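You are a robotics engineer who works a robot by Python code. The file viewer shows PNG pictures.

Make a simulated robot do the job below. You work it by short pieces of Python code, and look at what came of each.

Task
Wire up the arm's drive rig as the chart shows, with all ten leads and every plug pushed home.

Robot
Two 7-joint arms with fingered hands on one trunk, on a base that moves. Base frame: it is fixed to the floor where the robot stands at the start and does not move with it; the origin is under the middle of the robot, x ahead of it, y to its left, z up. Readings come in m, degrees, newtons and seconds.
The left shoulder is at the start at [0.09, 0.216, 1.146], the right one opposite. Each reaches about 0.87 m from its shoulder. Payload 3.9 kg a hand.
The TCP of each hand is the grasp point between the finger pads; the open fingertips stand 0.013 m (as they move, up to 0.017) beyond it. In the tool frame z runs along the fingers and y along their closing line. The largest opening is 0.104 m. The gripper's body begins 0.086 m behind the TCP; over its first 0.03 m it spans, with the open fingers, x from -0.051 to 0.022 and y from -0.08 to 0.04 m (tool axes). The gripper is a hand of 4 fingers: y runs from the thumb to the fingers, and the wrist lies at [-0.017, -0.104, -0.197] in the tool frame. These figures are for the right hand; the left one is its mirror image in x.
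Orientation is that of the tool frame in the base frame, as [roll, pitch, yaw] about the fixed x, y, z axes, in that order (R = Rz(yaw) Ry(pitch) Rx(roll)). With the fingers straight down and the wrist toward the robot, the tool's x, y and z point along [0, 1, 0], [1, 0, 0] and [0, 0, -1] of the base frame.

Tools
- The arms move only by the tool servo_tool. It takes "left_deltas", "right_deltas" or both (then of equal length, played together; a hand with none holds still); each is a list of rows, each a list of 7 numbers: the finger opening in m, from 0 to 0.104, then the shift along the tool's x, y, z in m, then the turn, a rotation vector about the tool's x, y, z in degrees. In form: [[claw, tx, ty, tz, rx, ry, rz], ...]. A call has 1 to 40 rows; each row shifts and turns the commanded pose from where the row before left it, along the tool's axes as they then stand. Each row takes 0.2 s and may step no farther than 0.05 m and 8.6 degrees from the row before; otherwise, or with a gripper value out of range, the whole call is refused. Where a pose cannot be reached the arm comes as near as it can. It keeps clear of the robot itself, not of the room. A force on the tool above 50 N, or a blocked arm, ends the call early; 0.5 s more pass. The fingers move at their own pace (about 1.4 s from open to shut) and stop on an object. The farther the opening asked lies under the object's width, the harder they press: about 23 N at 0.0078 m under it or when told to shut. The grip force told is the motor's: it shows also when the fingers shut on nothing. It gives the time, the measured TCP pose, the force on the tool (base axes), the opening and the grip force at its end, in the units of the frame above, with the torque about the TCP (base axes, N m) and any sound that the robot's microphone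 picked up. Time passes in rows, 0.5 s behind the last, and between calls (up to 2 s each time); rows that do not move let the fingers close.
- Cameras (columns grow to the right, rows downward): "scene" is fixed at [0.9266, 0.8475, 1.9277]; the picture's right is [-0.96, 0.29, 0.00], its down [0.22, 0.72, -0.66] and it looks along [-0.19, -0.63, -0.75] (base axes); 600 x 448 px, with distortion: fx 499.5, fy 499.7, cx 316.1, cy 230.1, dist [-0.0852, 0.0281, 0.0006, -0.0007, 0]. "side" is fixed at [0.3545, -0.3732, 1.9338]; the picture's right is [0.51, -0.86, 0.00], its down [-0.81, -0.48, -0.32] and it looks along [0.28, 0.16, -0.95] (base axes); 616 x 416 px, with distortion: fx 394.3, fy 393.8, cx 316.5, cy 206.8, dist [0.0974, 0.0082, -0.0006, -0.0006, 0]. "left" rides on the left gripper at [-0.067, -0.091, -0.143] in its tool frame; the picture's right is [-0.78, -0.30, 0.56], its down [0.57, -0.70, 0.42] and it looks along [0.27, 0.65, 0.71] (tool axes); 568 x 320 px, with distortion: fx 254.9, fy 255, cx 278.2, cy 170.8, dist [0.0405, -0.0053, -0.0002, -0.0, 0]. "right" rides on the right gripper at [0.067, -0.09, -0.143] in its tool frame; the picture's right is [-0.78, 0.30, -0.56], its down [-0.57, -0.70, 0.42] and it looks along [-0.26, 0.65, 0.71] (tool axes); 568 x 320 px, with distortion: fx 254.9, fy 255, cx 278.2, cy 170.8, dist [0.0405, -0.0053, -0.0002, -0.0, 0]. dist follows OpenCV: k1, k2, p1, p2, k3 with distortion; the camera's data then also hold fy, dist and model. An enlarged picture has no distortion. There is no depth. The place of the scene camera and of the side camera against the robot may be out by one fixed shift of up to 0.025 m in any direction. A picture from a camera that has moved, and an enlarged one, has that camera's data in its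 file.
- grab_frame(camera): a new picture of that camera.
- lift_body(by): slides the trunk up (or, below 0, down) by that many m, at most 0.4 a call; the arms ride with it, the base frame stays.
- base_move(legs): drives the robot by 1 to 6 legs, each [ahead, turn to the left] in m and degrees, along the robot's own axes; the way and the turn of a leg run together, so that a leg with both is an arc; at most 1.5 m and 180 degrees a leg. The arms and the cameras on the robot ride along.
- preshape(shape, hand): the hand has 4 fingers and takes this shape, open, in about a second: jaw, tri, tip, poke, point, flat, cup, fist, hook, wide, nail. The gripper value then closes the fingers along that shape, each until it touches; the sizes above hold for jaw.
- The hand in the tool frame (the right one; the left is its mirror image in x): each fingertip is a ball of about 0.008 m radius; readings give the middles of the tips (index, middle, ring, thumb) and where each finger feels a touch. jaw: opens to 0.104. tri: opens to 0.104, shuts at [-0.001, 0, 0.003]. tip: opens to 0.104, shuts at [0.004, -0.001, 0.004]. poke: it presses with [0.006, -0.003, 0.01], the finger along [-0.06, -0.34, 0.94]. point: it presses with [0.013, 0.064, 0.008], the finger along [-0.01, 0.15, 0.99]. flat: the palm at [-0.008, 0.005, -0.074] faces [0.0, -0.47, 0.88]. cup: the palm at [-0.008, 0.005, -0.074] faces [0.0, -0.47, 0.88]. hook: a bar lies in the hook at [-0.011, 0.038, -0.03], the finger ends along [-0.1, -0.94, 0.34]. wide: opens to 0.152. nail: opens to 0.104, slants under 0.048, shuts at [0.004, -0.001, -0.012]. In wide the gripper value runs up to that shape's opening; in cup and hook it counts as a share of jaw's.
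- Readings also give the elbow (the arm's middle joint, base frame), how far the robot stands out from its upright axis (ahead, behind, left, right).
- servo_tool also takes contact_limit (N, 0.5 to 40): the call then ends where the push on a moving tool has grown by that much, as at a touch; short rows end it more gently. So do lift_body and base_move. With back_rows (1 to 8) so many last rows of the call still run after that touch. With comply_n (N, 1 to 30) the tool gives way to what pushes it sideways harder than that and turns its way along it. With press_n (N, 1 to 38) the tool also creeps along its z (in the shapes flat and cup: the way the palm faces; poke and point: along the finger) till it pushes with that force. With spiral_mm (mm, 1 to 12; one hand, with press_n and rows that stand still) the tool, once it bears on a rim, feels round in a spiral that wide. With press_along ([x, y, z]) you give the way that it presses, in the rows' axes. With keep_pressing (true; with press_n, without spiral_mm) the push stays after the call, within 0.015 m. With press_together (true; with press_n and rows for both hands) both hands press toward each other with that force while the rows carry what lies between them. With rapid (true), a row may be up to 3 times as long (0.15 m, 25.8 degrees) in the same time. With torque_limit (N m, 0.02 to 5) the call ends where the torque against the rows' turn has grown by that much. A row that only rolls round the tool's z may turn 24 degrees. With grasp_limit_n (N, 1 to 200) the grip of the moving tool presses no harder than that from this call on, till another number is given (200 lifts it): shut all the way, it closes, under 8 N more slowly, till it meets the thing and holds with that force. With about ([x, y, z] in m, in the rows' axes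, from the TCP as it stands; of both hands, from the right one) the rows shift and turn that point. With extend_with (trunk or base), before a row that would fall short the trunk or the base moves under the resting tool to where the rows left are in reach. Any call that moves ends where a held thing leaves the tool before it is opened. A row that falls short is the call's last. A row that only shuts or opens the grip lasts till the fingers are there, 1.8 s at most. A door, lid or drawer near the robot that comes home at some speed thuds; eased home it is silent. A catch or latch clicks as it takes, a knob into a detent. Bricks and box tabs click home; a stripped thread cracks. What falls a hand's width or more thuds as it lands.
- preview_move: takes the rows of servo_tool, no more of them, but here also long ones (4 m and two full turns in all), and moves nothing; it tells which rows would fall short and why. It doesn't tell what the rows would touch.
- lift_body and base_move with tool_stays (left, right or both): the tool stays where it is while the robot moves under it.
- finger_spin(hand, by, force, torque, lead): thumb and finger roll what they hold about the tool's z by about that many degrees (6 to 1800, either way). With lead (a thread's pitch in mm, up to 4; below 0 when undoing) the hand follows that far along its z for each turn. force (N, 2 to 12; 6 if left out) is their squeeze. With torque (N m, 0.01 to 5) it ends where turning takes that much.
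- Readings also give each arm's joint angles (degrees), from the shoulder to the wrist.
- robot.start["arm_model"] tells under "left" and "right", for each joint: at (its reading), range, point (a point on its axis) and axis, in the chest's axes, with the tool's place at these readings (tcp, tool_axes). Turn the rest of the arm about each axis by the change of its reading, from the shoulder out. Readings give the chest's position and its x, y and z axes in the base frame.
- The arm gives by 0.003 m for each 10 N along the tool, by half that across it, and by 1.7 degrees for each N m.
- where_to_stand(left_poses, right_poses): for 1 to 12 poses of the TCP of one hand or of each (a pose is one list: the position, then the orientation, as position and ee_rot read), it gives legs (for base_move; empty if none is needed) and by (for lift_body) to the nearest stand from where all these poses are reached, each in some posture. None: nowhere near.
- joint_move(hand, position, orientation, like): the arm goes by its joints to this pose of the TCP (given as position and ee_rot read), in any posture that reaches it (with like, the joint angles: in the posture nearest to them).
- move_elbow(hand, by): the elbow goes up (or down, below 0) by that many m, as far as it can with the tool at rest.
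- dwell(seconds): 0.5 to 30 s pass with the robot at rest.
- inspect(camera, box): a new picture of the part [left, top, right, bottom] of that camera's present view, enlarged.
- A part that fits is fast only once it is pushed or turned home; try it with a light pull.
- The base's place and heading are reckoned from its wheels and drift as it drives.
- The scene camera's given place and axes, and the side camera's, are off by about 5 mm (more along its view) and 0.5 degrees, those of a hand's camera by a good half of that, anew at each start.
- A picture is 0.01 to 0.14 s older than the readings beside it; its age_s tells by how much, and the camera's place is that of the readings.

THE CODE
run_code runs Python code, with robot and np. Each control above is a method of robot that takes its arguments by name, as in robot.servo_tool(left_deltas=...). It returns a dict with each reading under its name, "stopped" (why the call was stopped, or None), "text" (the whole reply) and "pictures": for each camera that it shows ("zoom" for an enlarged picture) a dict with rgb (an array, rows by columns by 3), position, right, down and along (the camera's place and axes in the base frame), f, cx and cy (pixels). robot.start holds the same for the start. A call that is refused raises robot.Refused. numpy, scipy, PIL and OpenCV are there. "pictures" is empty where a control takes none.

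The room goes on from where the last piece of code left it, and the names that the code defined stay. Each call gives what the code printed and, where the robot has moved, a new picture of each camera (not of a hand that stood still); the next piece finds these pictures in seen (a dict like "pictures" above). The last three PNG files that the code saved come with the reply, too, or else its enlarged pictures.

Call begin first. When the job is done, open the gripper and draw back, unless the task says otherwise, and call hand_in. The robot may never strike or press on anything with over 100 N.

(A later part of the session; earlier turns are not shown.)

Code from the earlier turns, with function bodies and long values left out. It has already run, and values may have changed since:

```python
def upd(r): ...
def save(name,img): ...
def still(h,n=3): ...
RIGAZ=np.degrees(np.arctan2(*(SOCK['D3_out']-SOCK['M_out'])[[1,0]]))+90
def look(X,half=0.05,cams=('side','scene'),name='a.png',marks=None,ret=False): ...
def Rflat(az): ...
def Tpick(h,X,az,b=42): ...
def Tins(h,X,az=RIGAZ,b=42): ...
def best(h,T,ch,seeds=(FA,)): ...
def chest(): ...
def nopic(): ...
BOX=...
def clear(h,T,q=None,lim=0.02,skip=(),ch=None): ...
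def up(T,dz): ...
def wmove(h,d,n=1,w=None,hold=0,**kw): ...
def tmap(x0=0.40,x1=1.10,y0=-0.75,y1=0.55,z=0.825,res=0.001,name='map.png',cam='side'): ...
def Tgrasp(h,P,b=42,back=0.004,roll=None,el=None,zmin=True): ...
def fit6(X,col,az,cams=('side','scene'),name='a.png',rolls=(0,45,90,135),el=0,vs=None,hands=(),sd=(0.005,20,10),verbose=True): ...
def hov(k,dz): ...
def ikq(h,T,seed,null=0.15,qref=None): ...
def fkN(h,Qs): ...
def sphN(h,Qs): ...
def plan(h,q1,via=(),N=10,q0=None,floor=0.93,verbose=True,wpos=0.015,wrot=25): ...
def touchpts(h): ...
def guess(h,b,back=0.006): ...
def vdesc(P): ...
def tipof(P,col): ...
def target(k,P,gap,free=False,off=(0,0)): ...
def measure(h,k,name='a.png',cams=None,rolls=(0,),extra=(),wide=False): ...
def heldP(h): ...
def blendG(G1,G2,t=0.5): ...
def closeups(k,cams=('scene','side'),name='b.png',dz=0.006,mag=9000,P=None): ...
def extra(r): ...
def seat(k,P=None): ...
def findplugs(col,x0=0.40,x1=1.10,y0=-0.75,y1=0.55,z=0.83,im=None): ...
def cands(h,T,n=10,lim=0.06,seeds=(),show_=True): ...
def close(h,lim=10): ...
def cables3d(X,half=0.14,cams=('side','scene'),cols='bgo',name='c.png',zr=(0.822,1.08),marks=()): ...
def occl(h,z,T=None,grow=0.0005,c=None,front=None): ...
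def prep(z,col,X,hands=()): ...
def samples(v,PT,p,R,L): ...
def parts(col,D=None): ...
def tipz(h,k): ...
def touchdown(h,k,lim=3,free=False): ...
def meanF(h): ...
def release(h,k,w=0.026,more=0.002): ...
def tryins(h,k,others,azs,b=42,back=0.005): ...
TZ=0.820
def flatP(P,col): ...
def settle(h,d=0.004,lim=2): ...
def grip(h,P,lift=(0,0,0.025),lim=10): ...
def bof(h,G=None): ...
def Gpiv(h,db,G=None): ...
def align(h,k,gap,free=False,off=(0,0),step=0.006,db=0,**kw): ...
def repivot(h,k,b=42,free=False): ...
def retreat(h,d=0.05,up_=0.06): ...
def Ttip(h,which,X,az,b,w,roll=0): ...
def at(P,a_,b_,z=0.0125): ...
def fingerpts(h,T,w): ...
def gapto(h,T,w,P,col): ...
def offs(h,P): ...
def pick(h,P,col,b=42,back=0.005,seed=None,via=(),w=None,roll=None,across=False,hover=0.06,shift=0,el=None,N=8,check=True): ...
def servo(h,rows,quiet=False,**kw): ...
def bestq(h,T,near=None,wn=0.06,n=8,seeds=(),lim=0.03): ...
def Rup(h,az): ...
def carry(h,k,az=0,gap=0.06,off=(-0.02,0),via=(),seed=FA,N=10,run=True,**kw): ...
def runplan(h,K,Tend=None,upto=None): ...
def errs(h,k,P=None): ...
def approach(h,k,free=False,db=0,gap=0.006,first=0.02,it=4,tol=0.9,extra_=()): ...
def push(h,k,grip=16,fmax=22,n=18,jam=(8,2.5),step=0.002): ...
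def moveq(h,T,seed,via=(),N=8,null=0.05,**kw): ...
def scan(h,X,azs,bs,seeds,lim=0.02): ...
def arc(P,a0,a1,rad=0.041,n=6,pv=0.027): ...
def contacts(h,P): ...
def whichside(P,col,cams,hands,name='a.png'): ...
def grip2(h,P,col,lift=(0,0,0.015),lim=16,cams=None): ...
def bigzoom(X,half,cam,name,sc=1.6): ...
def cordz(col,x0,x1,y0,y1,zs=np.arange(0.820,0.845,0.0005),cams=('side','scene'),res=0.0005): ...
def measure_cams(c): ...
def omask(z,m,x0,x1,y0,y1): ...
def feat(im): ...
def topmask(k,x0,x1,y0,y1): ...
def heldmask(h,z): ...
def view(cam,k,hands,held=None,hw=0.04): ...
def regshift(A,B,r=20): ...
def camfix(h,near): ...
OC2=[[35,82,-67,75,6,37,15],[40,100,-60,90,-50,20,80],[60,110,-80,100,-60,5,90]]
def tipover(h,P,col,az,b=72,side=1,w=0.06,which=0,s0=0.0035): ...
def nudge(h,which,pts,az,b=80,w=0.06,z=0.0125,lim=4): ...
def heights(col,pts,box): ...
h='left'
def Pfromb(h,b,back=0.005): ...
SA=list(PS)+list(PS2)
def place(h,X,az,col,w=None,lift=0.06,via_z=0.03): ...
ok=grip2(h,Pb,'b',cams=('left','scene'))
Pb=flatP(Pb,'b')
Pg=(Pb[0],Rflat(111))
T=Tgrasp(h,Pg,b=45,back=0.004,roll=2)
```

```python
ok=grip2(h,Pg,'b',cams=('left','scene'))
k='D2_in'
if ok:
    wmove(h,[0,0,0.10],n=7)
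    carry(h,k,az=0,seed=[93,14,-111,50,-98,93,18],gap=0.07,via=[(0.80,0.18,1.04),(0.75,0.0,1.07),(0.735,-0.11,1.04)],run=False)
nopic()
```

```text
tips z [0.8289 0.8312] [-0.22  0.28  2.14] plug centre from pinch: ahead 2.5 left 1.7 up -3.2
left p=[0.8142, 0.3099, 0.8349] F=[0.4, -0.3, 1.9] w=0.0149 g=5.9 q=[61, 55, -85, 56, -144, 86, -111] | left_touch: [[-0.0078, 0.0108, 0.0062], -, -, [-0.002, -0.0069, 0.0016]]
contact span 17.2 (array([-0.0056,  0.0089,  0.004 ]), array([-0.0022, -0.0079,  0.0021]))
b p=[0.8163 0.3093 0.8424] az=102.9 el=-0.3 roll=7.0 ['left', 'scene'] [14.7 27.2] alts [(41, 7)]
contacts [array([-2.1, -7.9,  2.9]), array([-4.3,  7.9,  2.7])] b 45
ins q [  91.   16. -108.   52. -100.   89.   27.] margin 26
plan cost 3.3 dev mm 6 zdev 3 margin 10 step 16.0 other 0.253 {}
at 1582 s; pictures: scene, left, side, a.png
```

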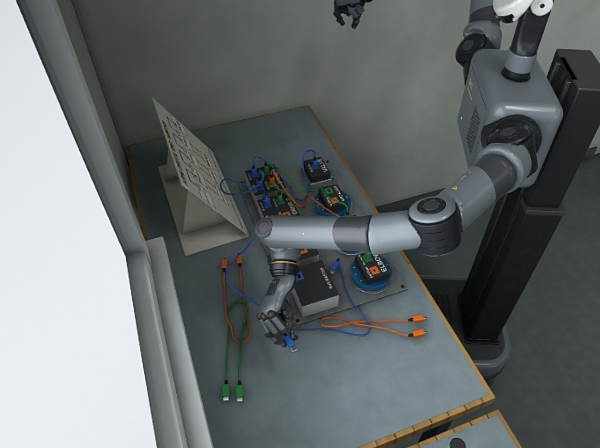

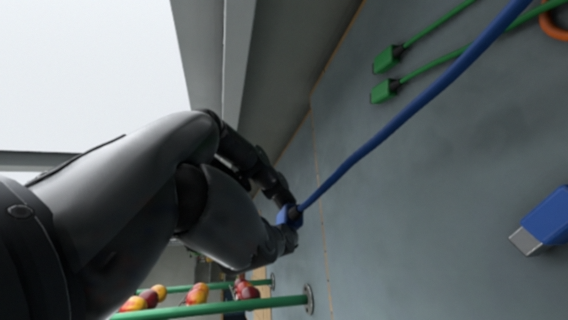

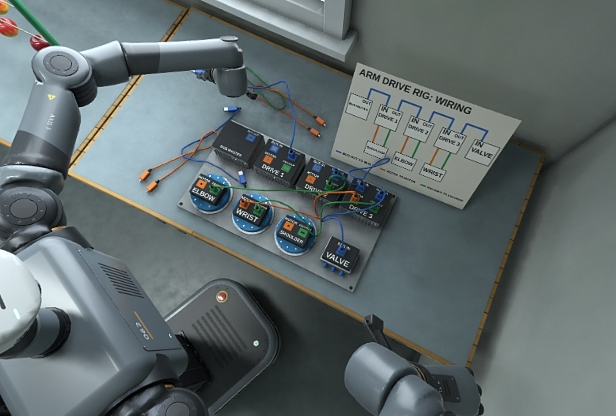

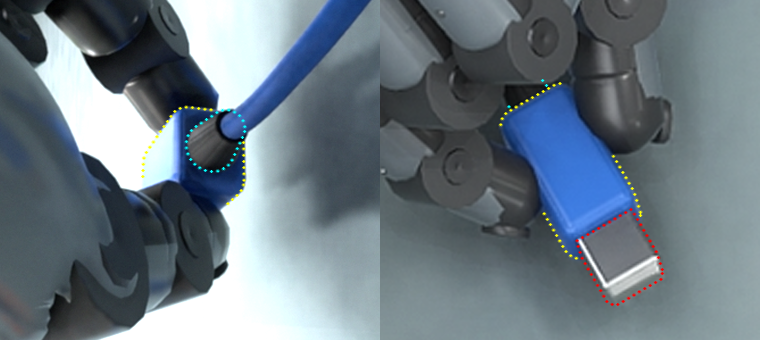

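```python
runplan(h,carry.K,carry.T)
measure(h,k,wide=True);nopic()
```

```text
left q [  98.   23. -106.   64.  -97.   95.   29.] wanted [ 100.   23. -107.   64.  -95.   94.   29.] 
D2_in: tip dx -21.0 dy 0.7 dz 69.8 | lean x -3.5 y -2.9 twist 0.2 | b 49 ['left', 'scene'] [21.4 16.7] g 16.1
at 1594 s; pictures: scene, left, side, a.png
```

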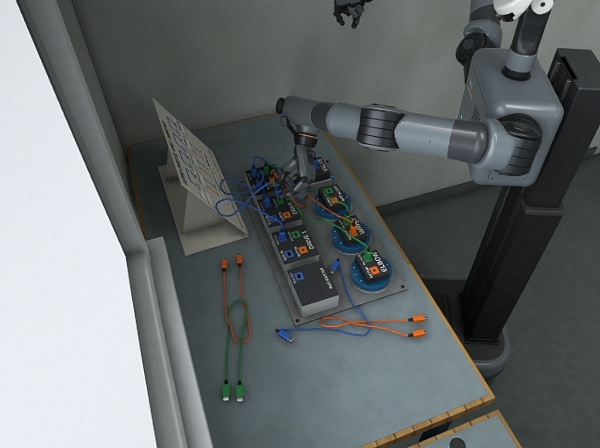

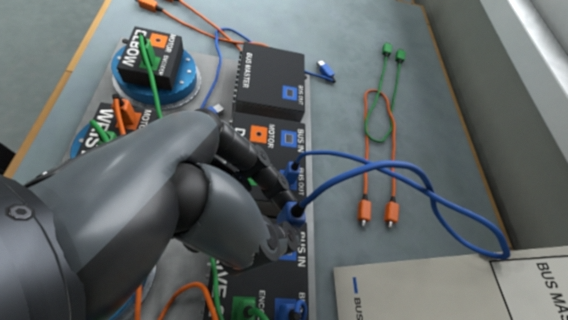

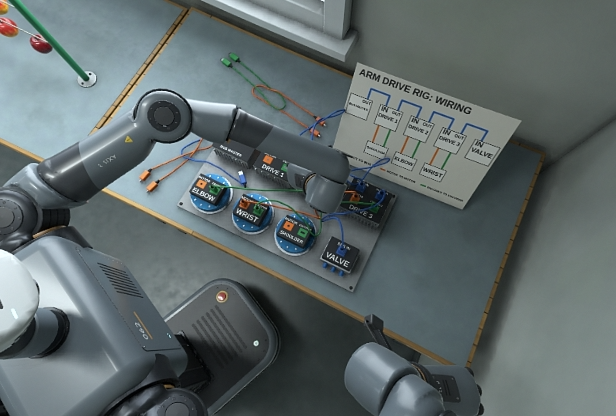

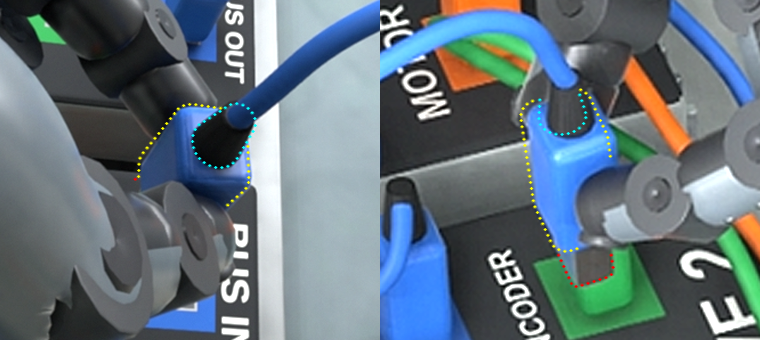

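```python
ok=approach(h,k,db=3,tol=0.8);print(ok)
if ok:touchdown(h,k)
closeups(k,('scene',));nopic()
```

```text
D2_in: tip dx 0.0 dy 0.3 dz 20.7 | lean x -1.4 y 1.6 twist 1.4 | b 47 ['left', 'scene'] [25.4 24.6] g 15.9
D2_in: tip dx -0.3 dy 1.2 dz 5.4 | lean x -2.5 y -0.4 twist 0.8 | b 47 ['left', 'scene'] [24.9 23.9] g 16.4
D2_in: tip dx 0.4 dy -1.0 dz 5.3 | lean x -2.7 y -0.2 twist 0.6 | b 47 ['left', 'scene'] [24.4 24. ] g 16.0
D2_in: tip dx 0.2 dy -0.2 dz 5.0 | lean x -2.7 y -0.4 twist -0.1 | b 47 ['left', 'scene'] [25.  23.8] g 15.6
True
touch: tip z -2.3 [0.0, 0.2, -0.6] stopped
at 1602 s; pictures: scene, left, side, a.png, b.png
```

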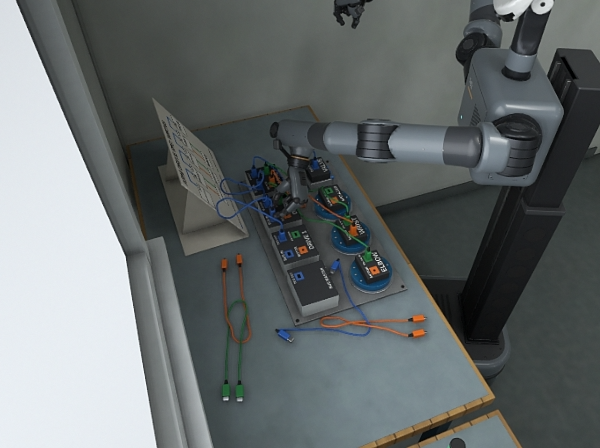

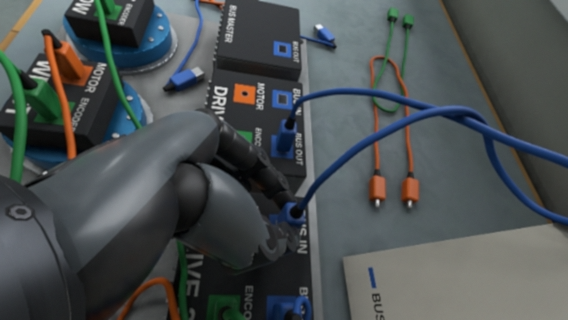

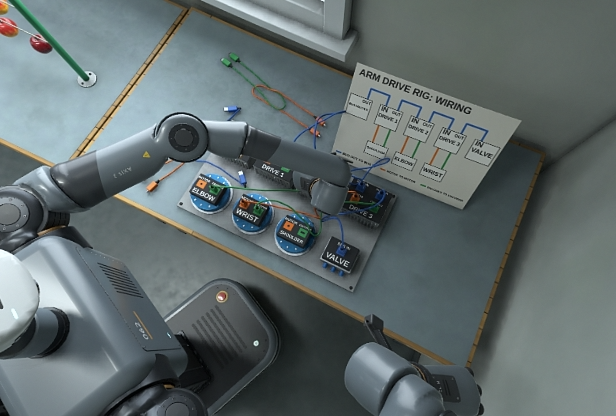

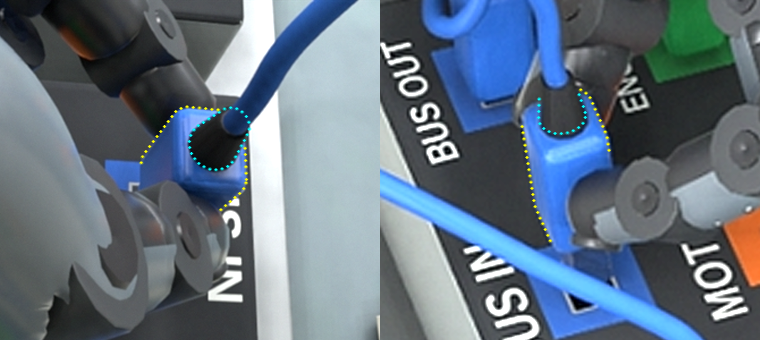

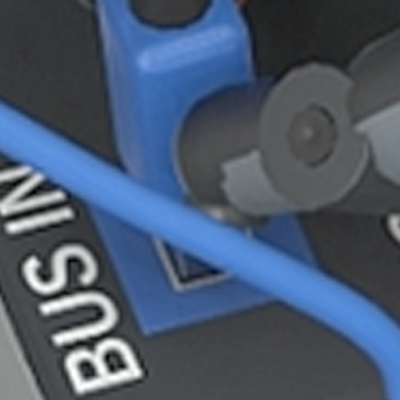

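```python
if push(h,k,jam=(7,2.0)):
    release(h,k,w=0.025,more=0.001);retreat(h,0.04,0.09)
closeups(k,('scene','left'));nopic()
```

```text
left p=[0.7452, -0.1226, 0.8966] F=[-1.9, 1.1, 10.8] w=0.0123 g=15.3 q=[90, 16, -109, 51, -100, 88, 25] | left_touch: [[-0.0059, 0.0086, 0.0041], -, -, [-0.002, -0.0075, 0.0027]] | heard: snap
push 2.2mm/3.7N 4.5mm/3.1N 5.2mm/4.7N 5.6mm/5.7N 6.6mm/9.0N 8.8mm/10.3N 9.1mm/12.2N 12.5mm/10.2N heard: snap F [-1.47  0.71 10.23] g 15.3 
home F [-1.67  0.35 12.09] depth 12.7
at 1622 s; pictures: scene, left, side, b.png
```

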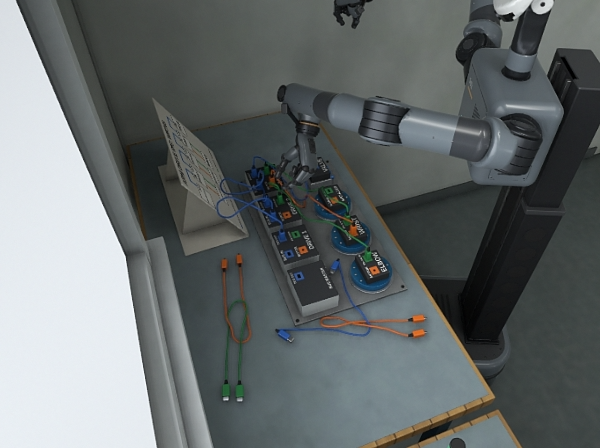

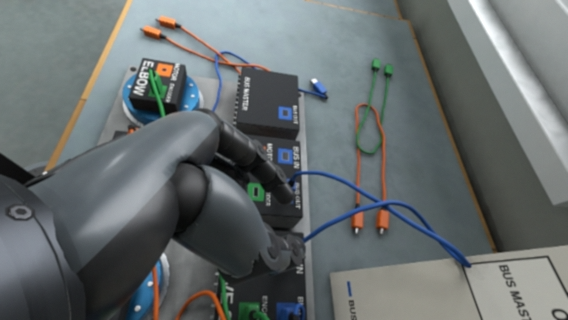

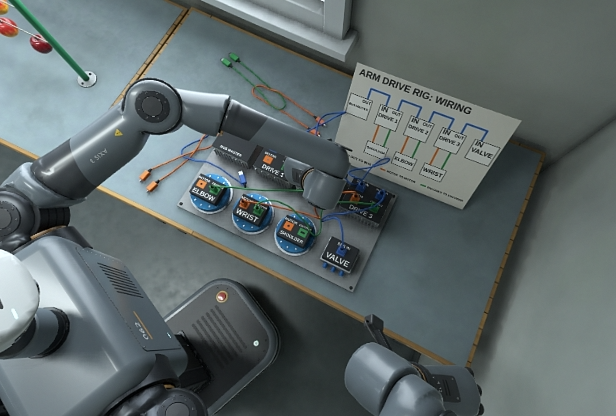

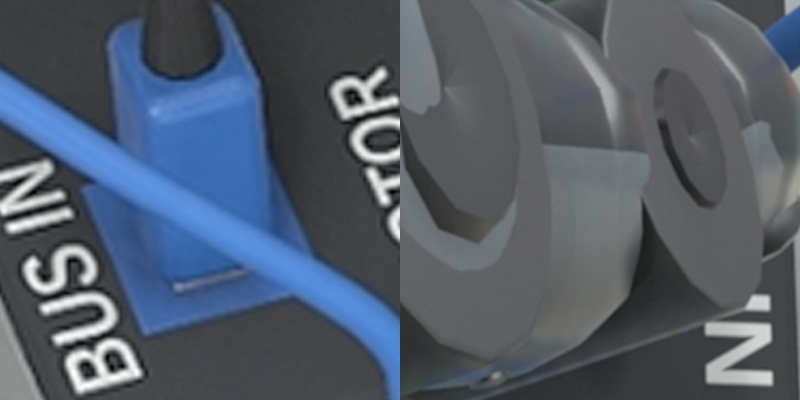

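```python
T=Tpick(h,[0.72,0.36,1.03],105,85);m,q=best(h,T,chest(),SA[:3]);print(m,q.round())
moveq(h,T,q,via=[(0.70,0.0,1.09),(0.70,0.2,1.08)],N=10)
a=bigzoom([0.63,0.25,0.83],0.1,'scene',None,1.5);b_=bigzoom([0.63,0.25,0.83],0.1,'side',None,1.5)
save('a.png',a);save('b.png',b_)
tmap(0.40,1.05,-0.25,0.55,name='map.png');nopic()
```

```text
25.70336633074332 [  50.  121.  -66.  109. -108.   55. -112.]
plan cost 5.0 dev mm 3 zdev 4 margin 10 step 16.0 other 0.242 {}
left q [  44.  122.  -60.  109. -107.   54. -112.] wanted [  40.  122.  -57.  108. -107.   53. -111.]
at 1634 s; pictures: scene, left, side, a.png, b.png, map.png
```

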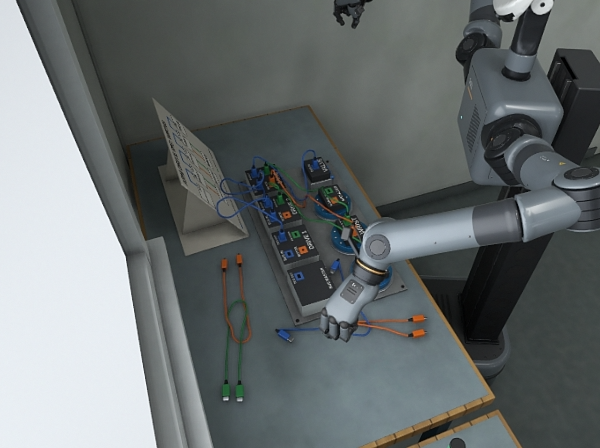

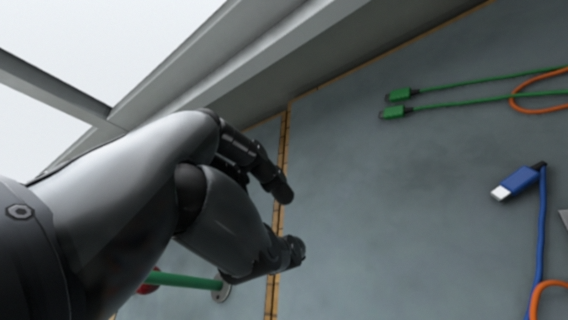

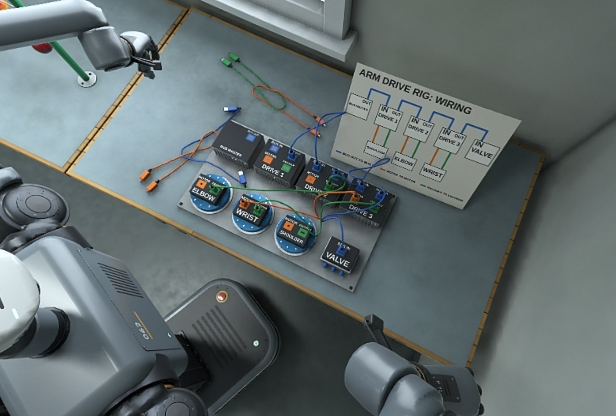

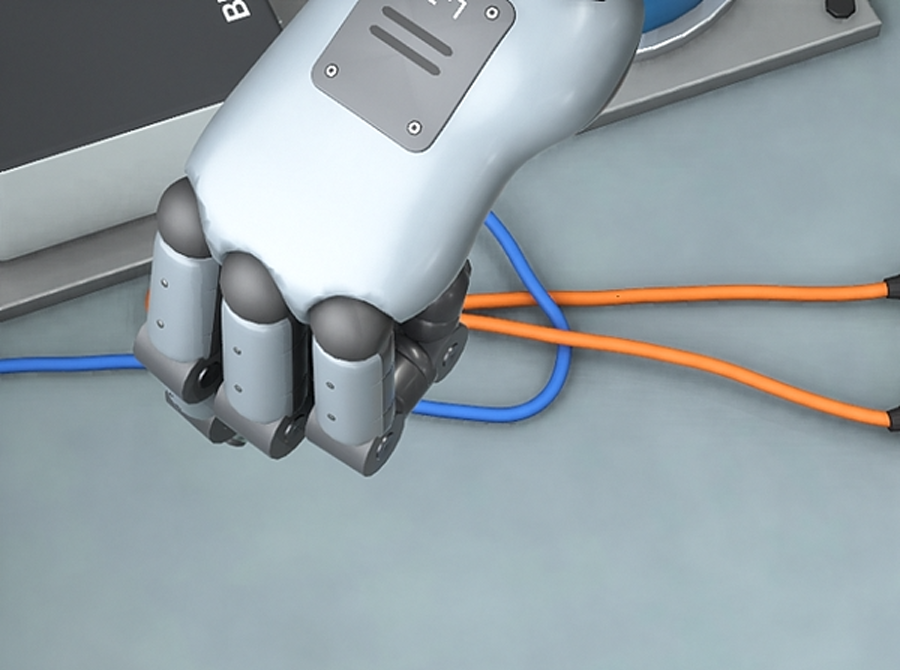

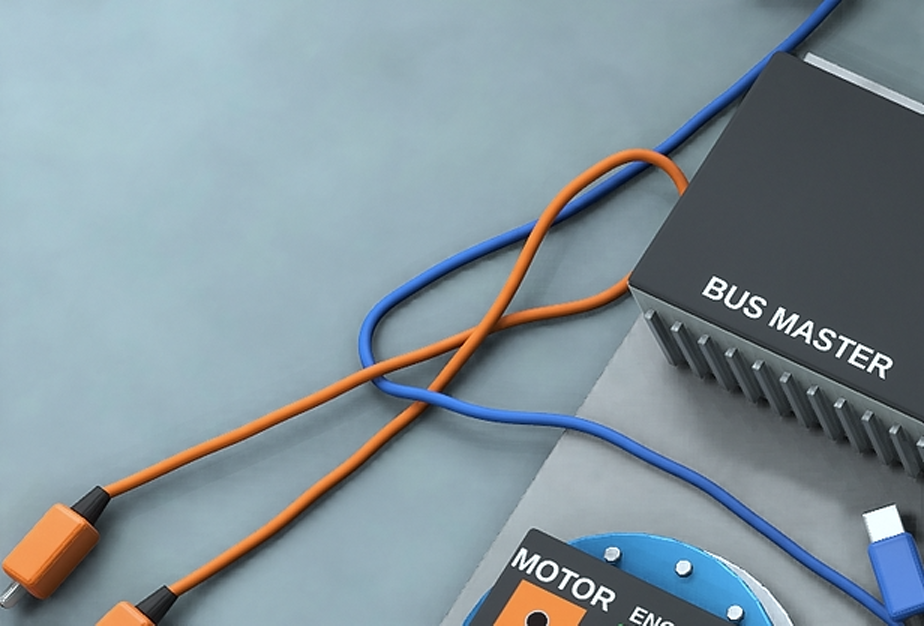

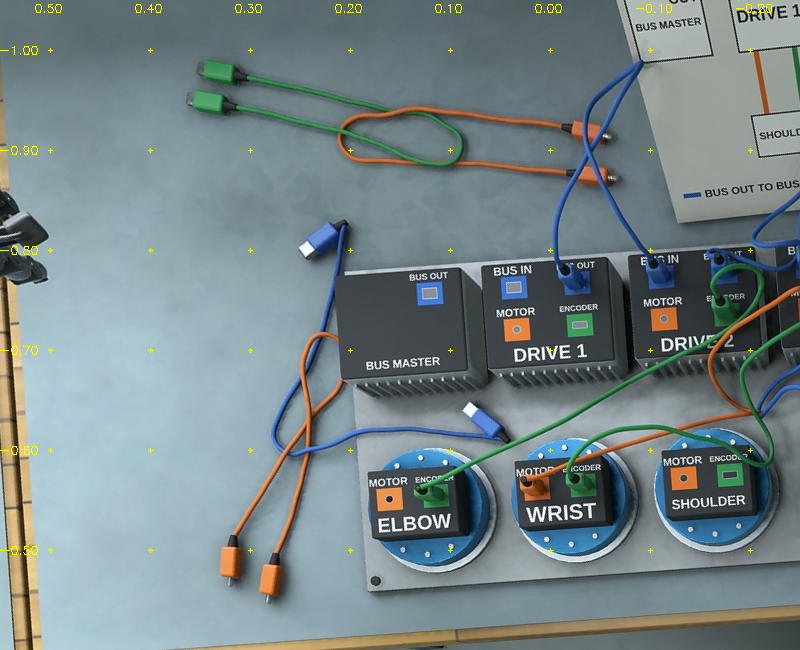

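```python
c,C=chest()
for k in ('EL_mot','D2_mot'):
  for az in (-90,-75,-60,-45,-30,-15,0):
    T=Tins(h,k,az) if False else None
```

```text
at 1634 s; pictures: none, as the robot has not moved
```

```python
c,C=chest()
SI=[[95,30,-114,72,-100,90,25],[122,27,-112,114,-93,89,40],[80,60,-80,90,-130,80,-30],[90,70,-90,110,-90,70,20],[60,90,-70,110,-90,60,40]]
for k in ('EL_mot','D2_mot'):
  for az in (-90,-70,-50,-30,-15,0):
    T=Tins(h,hov(k,0.02),RIGAZ+az,47);row=[]
    for dz in (0,0.1,0.2):
        m,q=best(h,T,(c+[0,0,dz],C),SI);m2,_=best(h,up(T,0.08),(c+[0,0,dz],C),[q]) if q is not None else (-99,0)
        row.append((round(m),round(m2),None if q is None else q.round().astype(int).tolist()))
    print(k,az,row[0],row[1][:2],row[2][:2],[x for x in clear(h,T,None,0.012,skip=(k,))])
```

```text
EL_mot -90 (-99, -99, None) (0, 12) (14, 26) [('EL', 'itip', 12)]
EL_mot -70 (-99, -99, None) (-99, -99) (-99, -99) [('EL', 'itip', 12)]
EL_mot -50 (-99, -99, None) (-99, -99) (-99, -99) [('EL', 'itip', 12)]
EL_mot -30 (4, -99, [107, 34, -143, 139, -133, 83, 73]) (10, 3) (11, 5) [('EL', 'itip', 12), ('p:EL_enc', 'ttip', 9)]
EL_mot -15 (11, 1, [103, 39, -136, 133, -121, 86, 70]) (20, 12) (20, 13) [('EL', 'rPIP', 9), ('p:EL_enc', 'ttip', 7)]
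EL_mot 0 (18, 9, [96, 45, -127, 126, -112, 92, 69]) (23, 18) (24, 19) [('EL', 'rPIP', 11), ('p:EL_enc', 'tIP', 1), ('r:EL_enc', 'tIP', 6)]
D2_mot -90 (14, 25, [51, 61, -66, 104, -150, 44, -49]) (2, 11) (-99, -99) [('drives', 'rPIP', 7), ('p:D1_out', 'rP', 11), ('p:D2_in', 'iDIP', -2), ('r:D2_in', 'iDIP', 4)]
D2_mot -70 (14, 21, [86, 51, -105, 105, -150, 60, -3]) (5, 10) (-99, -99) [('drives', 'rPIP', 7), ('p:D2_in', 'itip', 7)]
D2_mot -50 (31, 35, [97, 35, -115, 97, -133, 71, 16]) (24, 28) (18, 22) [('drives', 'rPIP', 7), ('p:D2_in', 'itip', 10)]
D2_mot -30 (34, 32, [96, 26, -113, 84, -119, 81, 23]) (32, 31) (28, 30) [('drives', 'rPIP', 7)]
D2_mot -15 (29, 26, [96, 18, -115, 71, -106, 86, 27]) (32, 29) (18, 30) [('drives', 'rPIP', 10)]
D2_mot 0 (22, 19, [93, 12, -113, 56, -99, 93, 28]) (25, 22) (-99, -99) [('drives', 'itip', 12)]
at 1634 s; pictures: none, as the robot has not moved
```

```python
Po1=fit6([0.487,0.32,TZ+0.0075],'o',178,cams=('side','scene'),rolls=(0,45),name='a.png')
Po2=fit6([0.47,0.28,TZ+0.0075],'o',175,cams=('side','scene'),rolls=(0,45),name='b.png')
SX=SA[:3]+[SA[-1]]+OC2+[[100,40,-120,100,-110,100,-140],[60,60,-60,110,-150,90,-150]]
for P in (Po1,Po2):
  for b in (44,60,85):
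    T=Tgrasp(h,flatP(P,'o'),b=b,back=0.004,roll=2);row=[]
    for dz in (0,0.1,0.2):
        m,q=best(h,T,(c+[0,0,dz],C),SX);row.append((round(m),None if q is None else q.round().astype(int).tolist()))
    print(b,row,clear(h,T,None,0.015))
nopic()
```

```text
o p=[0.4878 0.3165 0.8281] az=176.1 el=0.5 roll=85.3 ['side', 'scene'] [53.6 50.1] coarse 2104 alts [(104, 85), (86, 35)]
o p=[0.4702 0.2766 0.828 ] az=171.0 el=0.4 roll=85.3 ['side', 'scene'] [52.2 50.2] coarse 2120 alts [(102, 85), (86, 38)]
44 [(12, [59, 78, -105, 89, -90, 103, -54]), (19, [50, 63, -105, 70, -90, 96, -57]), (25, [41, 43, -106, 39, -88, 90, -66])] []
60 [(19, [55, 88, -97, 102, -97, 96, -41]), (28, [48, 73, -100, 86, -99, 87, -41]), (36, [41, 56, -101, 62, -98, 79, -46])] []
85 [(23, [14, 97, -54, 121, -116, 88, -21]), (38, [42, 83, -95, 106, -119, 76, -14]), (44, [37, 66, -98, 85, -120, 67, -14])] []
44 [(12, [63, 74, -108, 94, -89, 103, -48]), (19, [53, 59, -108, 75, -91, 96, -51]), (25, [43, 41, -107, 47, -91, 90, -60])] [('drives', 'cam', -1)]
60 [(19, [59, 83, -101, 108, -98, 96, -35]), (27, [51, 69, -103, 91, -101, 88, -35]), (34, [43, 53, -103, 68, -101, 81, -40])] []
85 [(18, [51, 94, -93, 126, -116, 87, -13]), (34, [46, 78, -99, 110, -122, 79, -9]), (41, [41, 62, -102, 89, -123, 70, -9])] []
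at 1634 s; pictures: a.png, b.png
```

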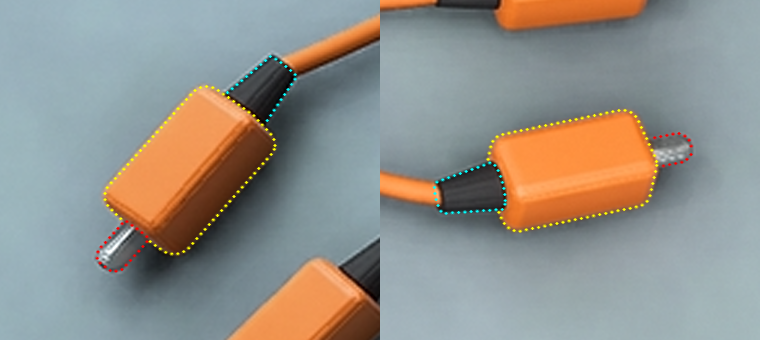

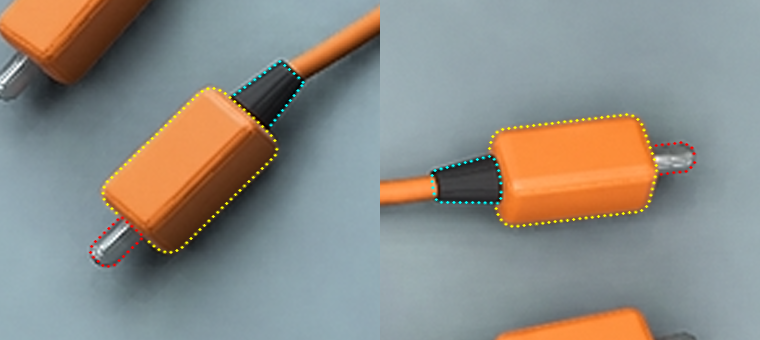

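```python
upd(robot.lift_body(by=0.11));still(h,1);print(chest()[0])
P=flatP(Po1,'o')
pick(h,P,'o',b=45,back=0.004,seed=[50,63,-105,70,-90,96,-57],hover=0.07,N=10,w=0.022)
look(P[0],0.04,cams=('left','scene','side'),name='b.png');nopic()
```

```text
[0.1149 0.0004 1.341 ]
plan cost 1.5 dev mm 1 zdev 2 margin 15 step 8.0 other 0.489 {}
left q [  52.   72. -101.   81.  -92.  100.  -54.] wanted [  54.   73. -103.   83.  -91.  100.  -54.] 
at [ 3.6 -1.7  0.1] tips z [0.8291 0.8305]
tips z [0.8289 0.8303]
plug centre from pinch: ahead 3.9 left 0.5 up -3.1
at 1653 s; pictures: scene, right, left, side, b.png
```

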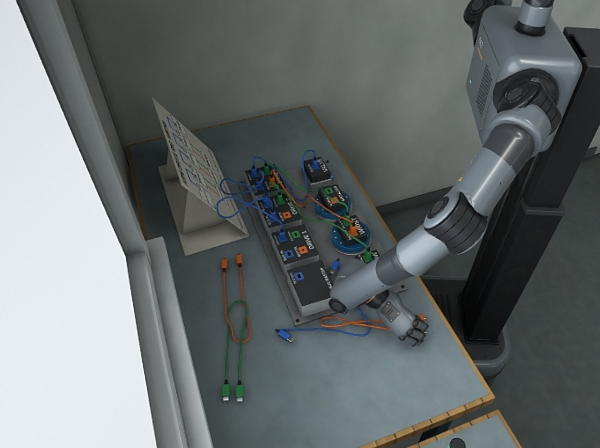

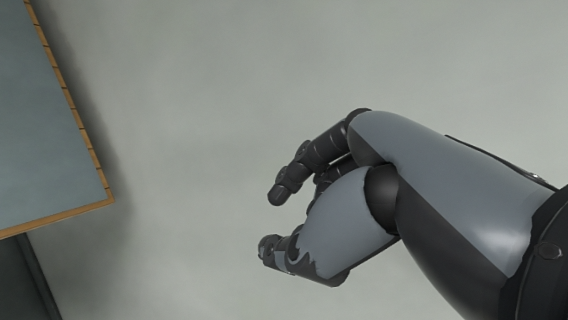

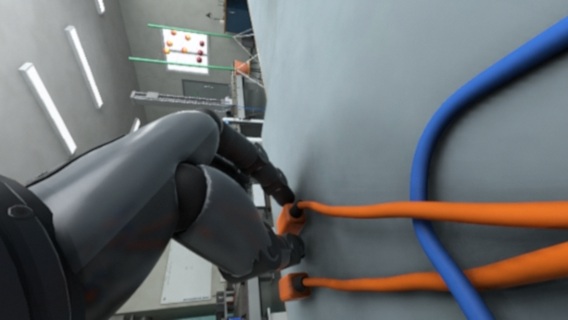

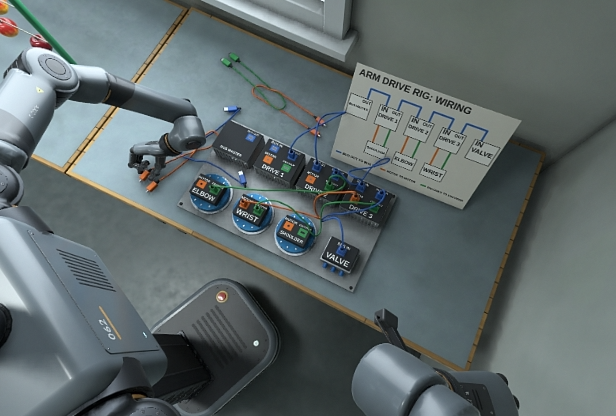

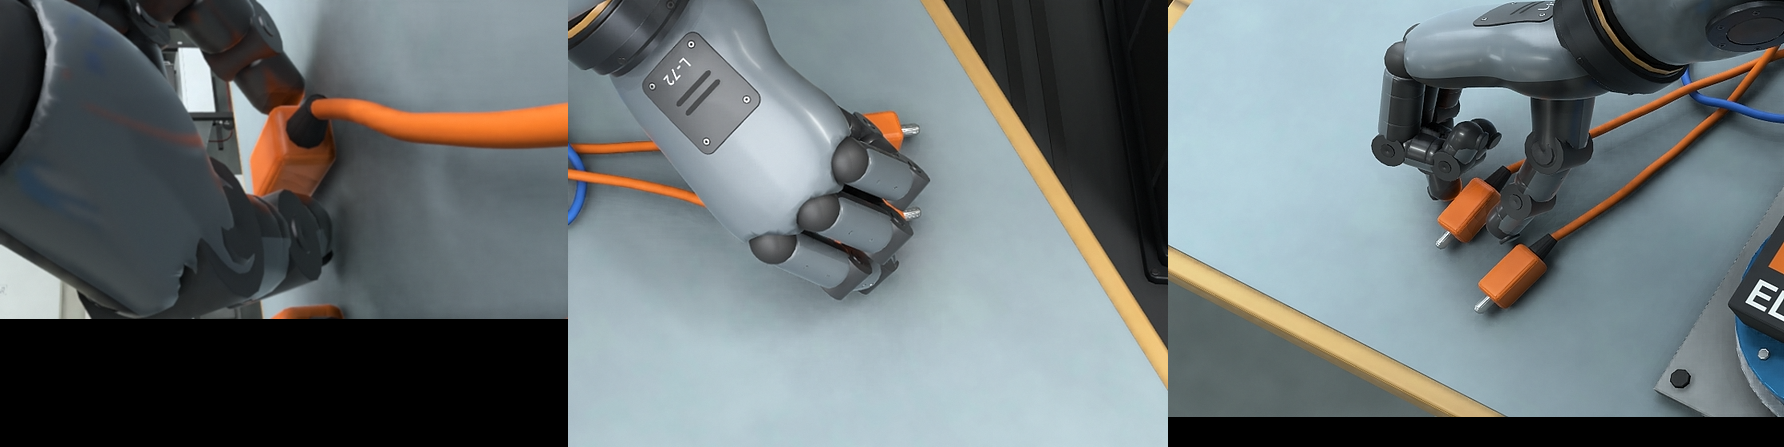

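```python
ok=grip2(h,P,'o',cams=('left','side'))
k='EL_mot'
if ok:
    wmove(h,[0.01,0,0.06],n=5)
    carry(h,k,az=-15,seed=[103,39,-136,133,-121,86,70],gap=0.05,off=(-0.005,0.01),via=[(0.54,0.27,0.98)],run=False,N=12)
nopic()
```

```text
tips z [0.8295 0.8305] [ 0.12 -0.38  2.53] plug centre from pinch: ahead 4.7 left 0.8 up -2.8
left p=[0.4918, 0.3194, 0.8352] F=[-0.1, 1.7, 5.5] w=0.005 g=11.7 q=[47, 62, -101, 68, -93, 96, -57] | left_touch: [[-0.0084, 0.0093, 0.0083], -, -, [-0.001, -0.008, 0.0025]]
contact span 14.0 (array([-0.0062,  0.0061,  0.0052]), array([-0.0022, -0.0072,  0.0032]))
o p=[0.4865 0.3172 0.8421] az=172.4 el=0.1 roll=6.5 ['left', 'side'] [26.2 35.4] alts [(61, 7)]
contacts [array([-4.4, -6.8,  3.1]), array([-5.7,  7.2,  2.7])] b 45
ins q [  83.   35. -133.  116. -129.   84.   71.] margin 14
plan cost 3.8 dev mm 3 zdev 5 margin 13 step 14.0 other 0.442 {}
at 1660 s; pictures: scene, left, side, a.png
```

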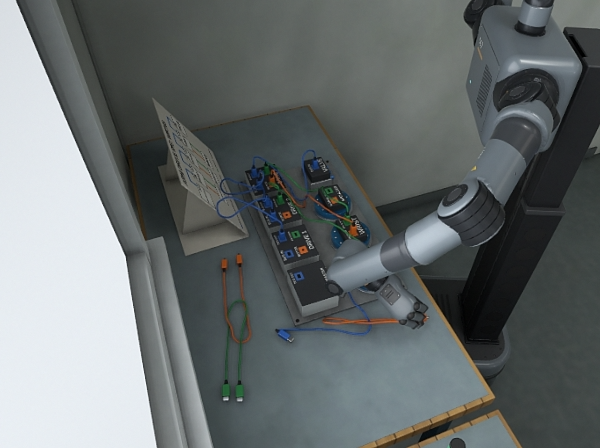

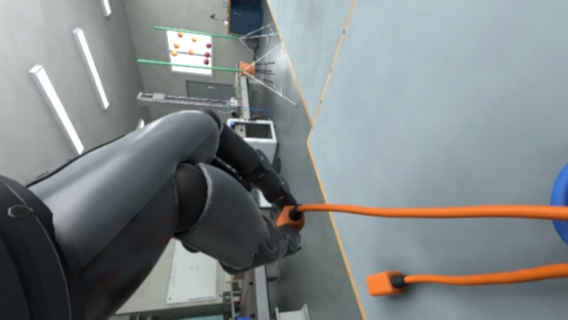

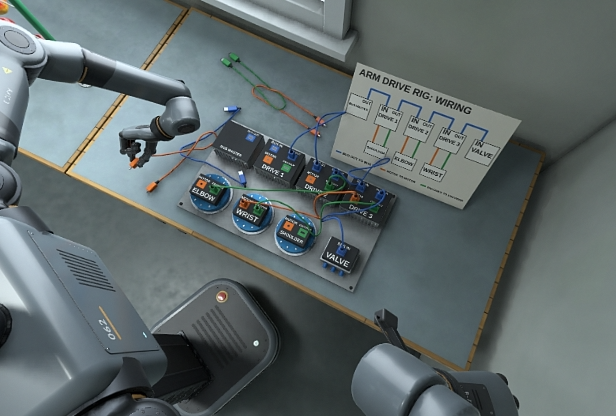

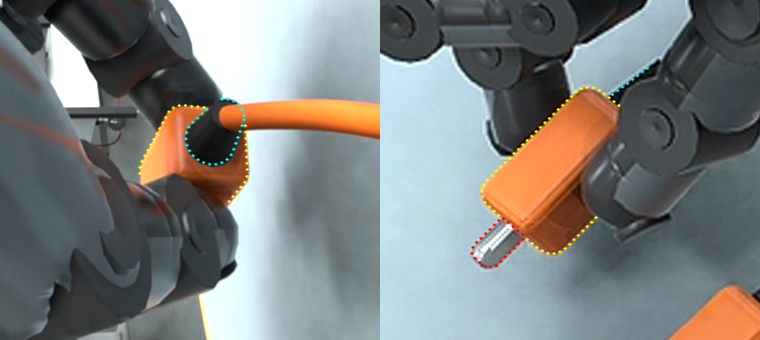

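```python
runplan(h,carry.K,carry.T)
measure(h,k,wide=True);nopic()
```

```text
left q [  91.   42. -133.  127. -127.   86.   71.] wanted [  92.   41. -134.  127. -126.   86.   72.] 
EL_mot: tip dx -5.8 dy 10.7 dz 52.5 | lean x 1.5 y -1.2 twist -14.3 | b 44 ['left', 'scene'] [23.6 23.3] g 6.7
at 1671 s; pictures: scene, left, side, a.png
```

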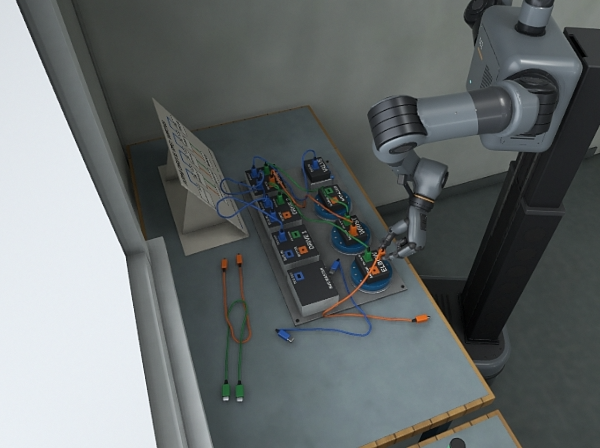

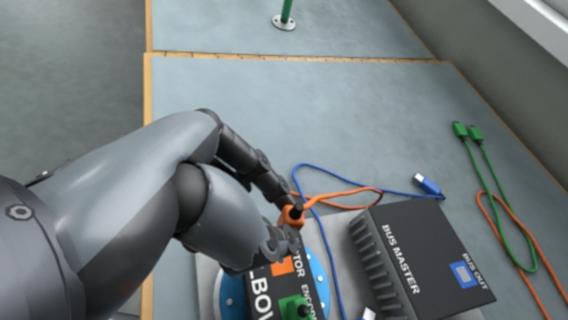

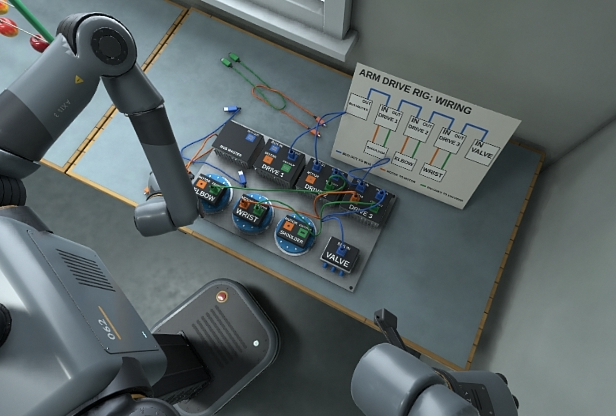

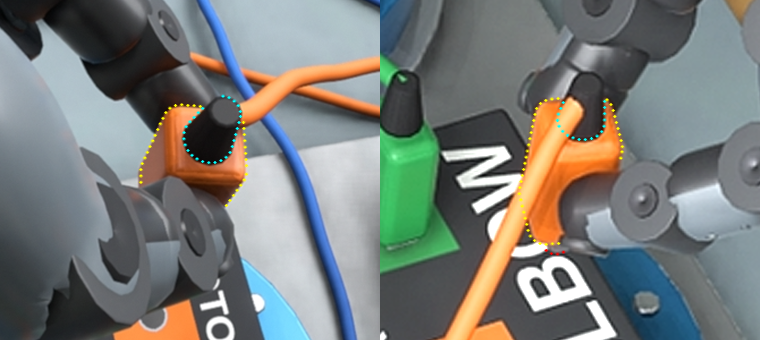

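```python
ok=approach(h,k,free=True,tol=0.8);print(ok)
if ok:touchdown(h,k)
closeups(k,('scene','left'));nopic()
```

```text
EL_mot: tip dx 1.0 dy -1.0 dz 20.7 | lean x 1.1 y -1.0 twist -14.3 | b 43 ['left', 'scene'] [25.  22.8] g 7.0
EL_mot: tip dx -0.7 dy -0.4 dz 5.0 | lean x -0.8 y 0.0 twist -12.6 | b 43 ['left', 'scene'] [24.1 20.1] g 7.3
True
touch: tip z -1.2 [0.9, -0.2, 1.1] stopped
at 1677 s; pictures: scene, left, side, a.png, b.png
```

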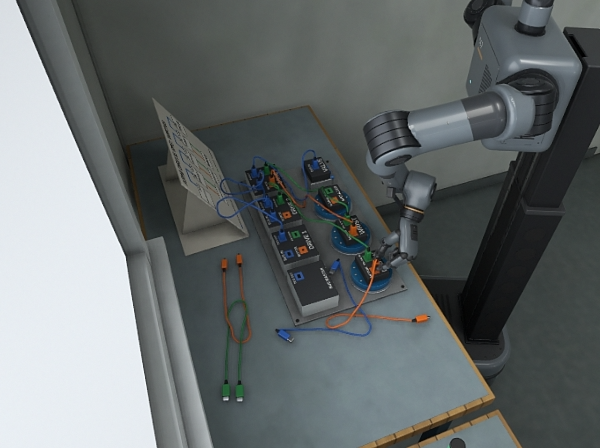

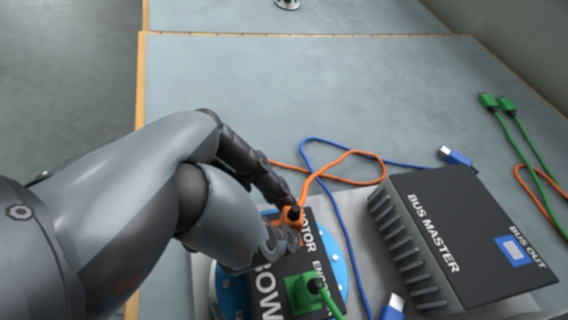

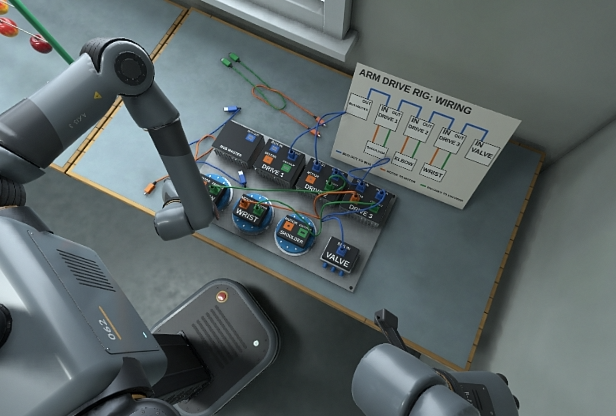

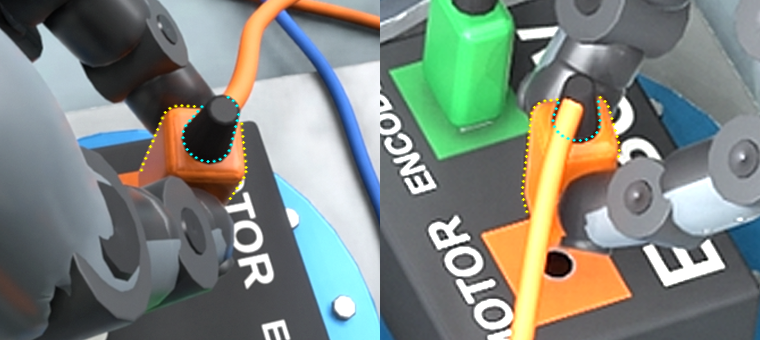

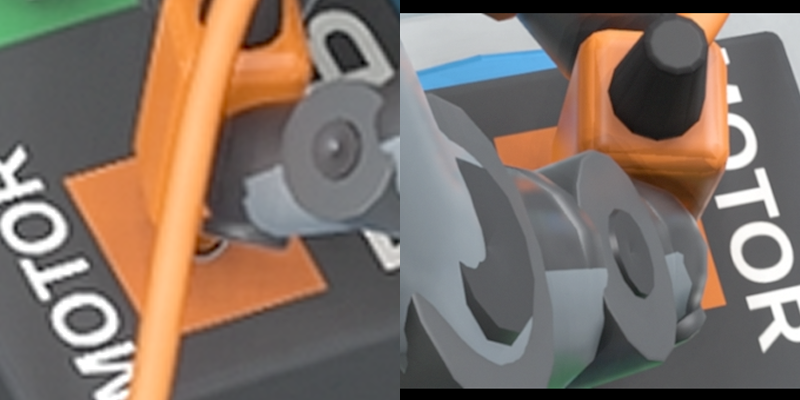

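```python
if push(h,k,jam=(7,2.0)):
    release(h,k,w=0.022,more=0.001);retreat(h,0.03,0.08)
closeups(k,('scene','left'));nopic()
```

```text
left p=[0.5316, 0.137, 0.8984] F=[1.2, 0.9, 9.2] w=0.0064 g=15.6 q=[83, 36, -132, 115, -127, 84, 67] | left_touch: [[-0.006, 0.005, 0.0055], -, -, [-0.0024, -0.008, 0.003]] | heard: snap
push 2.0mm/3.0N 3.9mm/5.5N 4.2mm/7.0N 6.9mm/9.9N 5.5mm/13.2N 9.6mm/10.3N heard: snap F [ 0.29  1.14 10.29] g 15.6 
home F [ 1.55  0.85 11.93] depth 9.9
at 1694 s; pictures: scene, left, side, b.png
```

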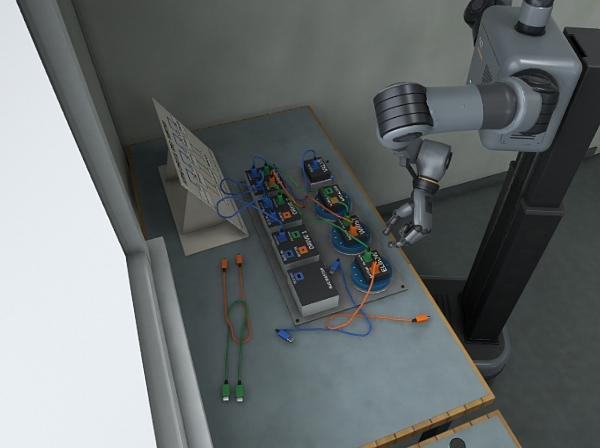

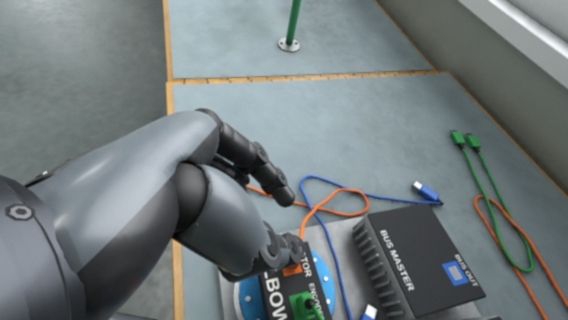

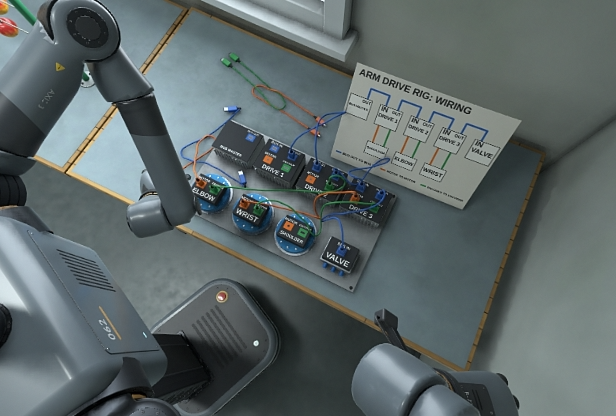

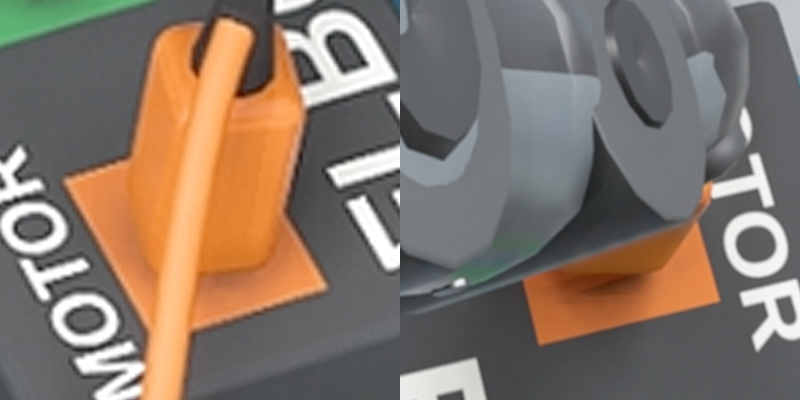

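```python
a=bigzoom([0.63,0.21,0.84],0.11,'scene',None,1.6);save('a.png',a)
b_=bigzoom([0.65,0.21,0.84],0.1,'left',None,1.6);save('b.png',b_);nopic()
```

```text
at 1694 s; pictures: a.png, b.png
```

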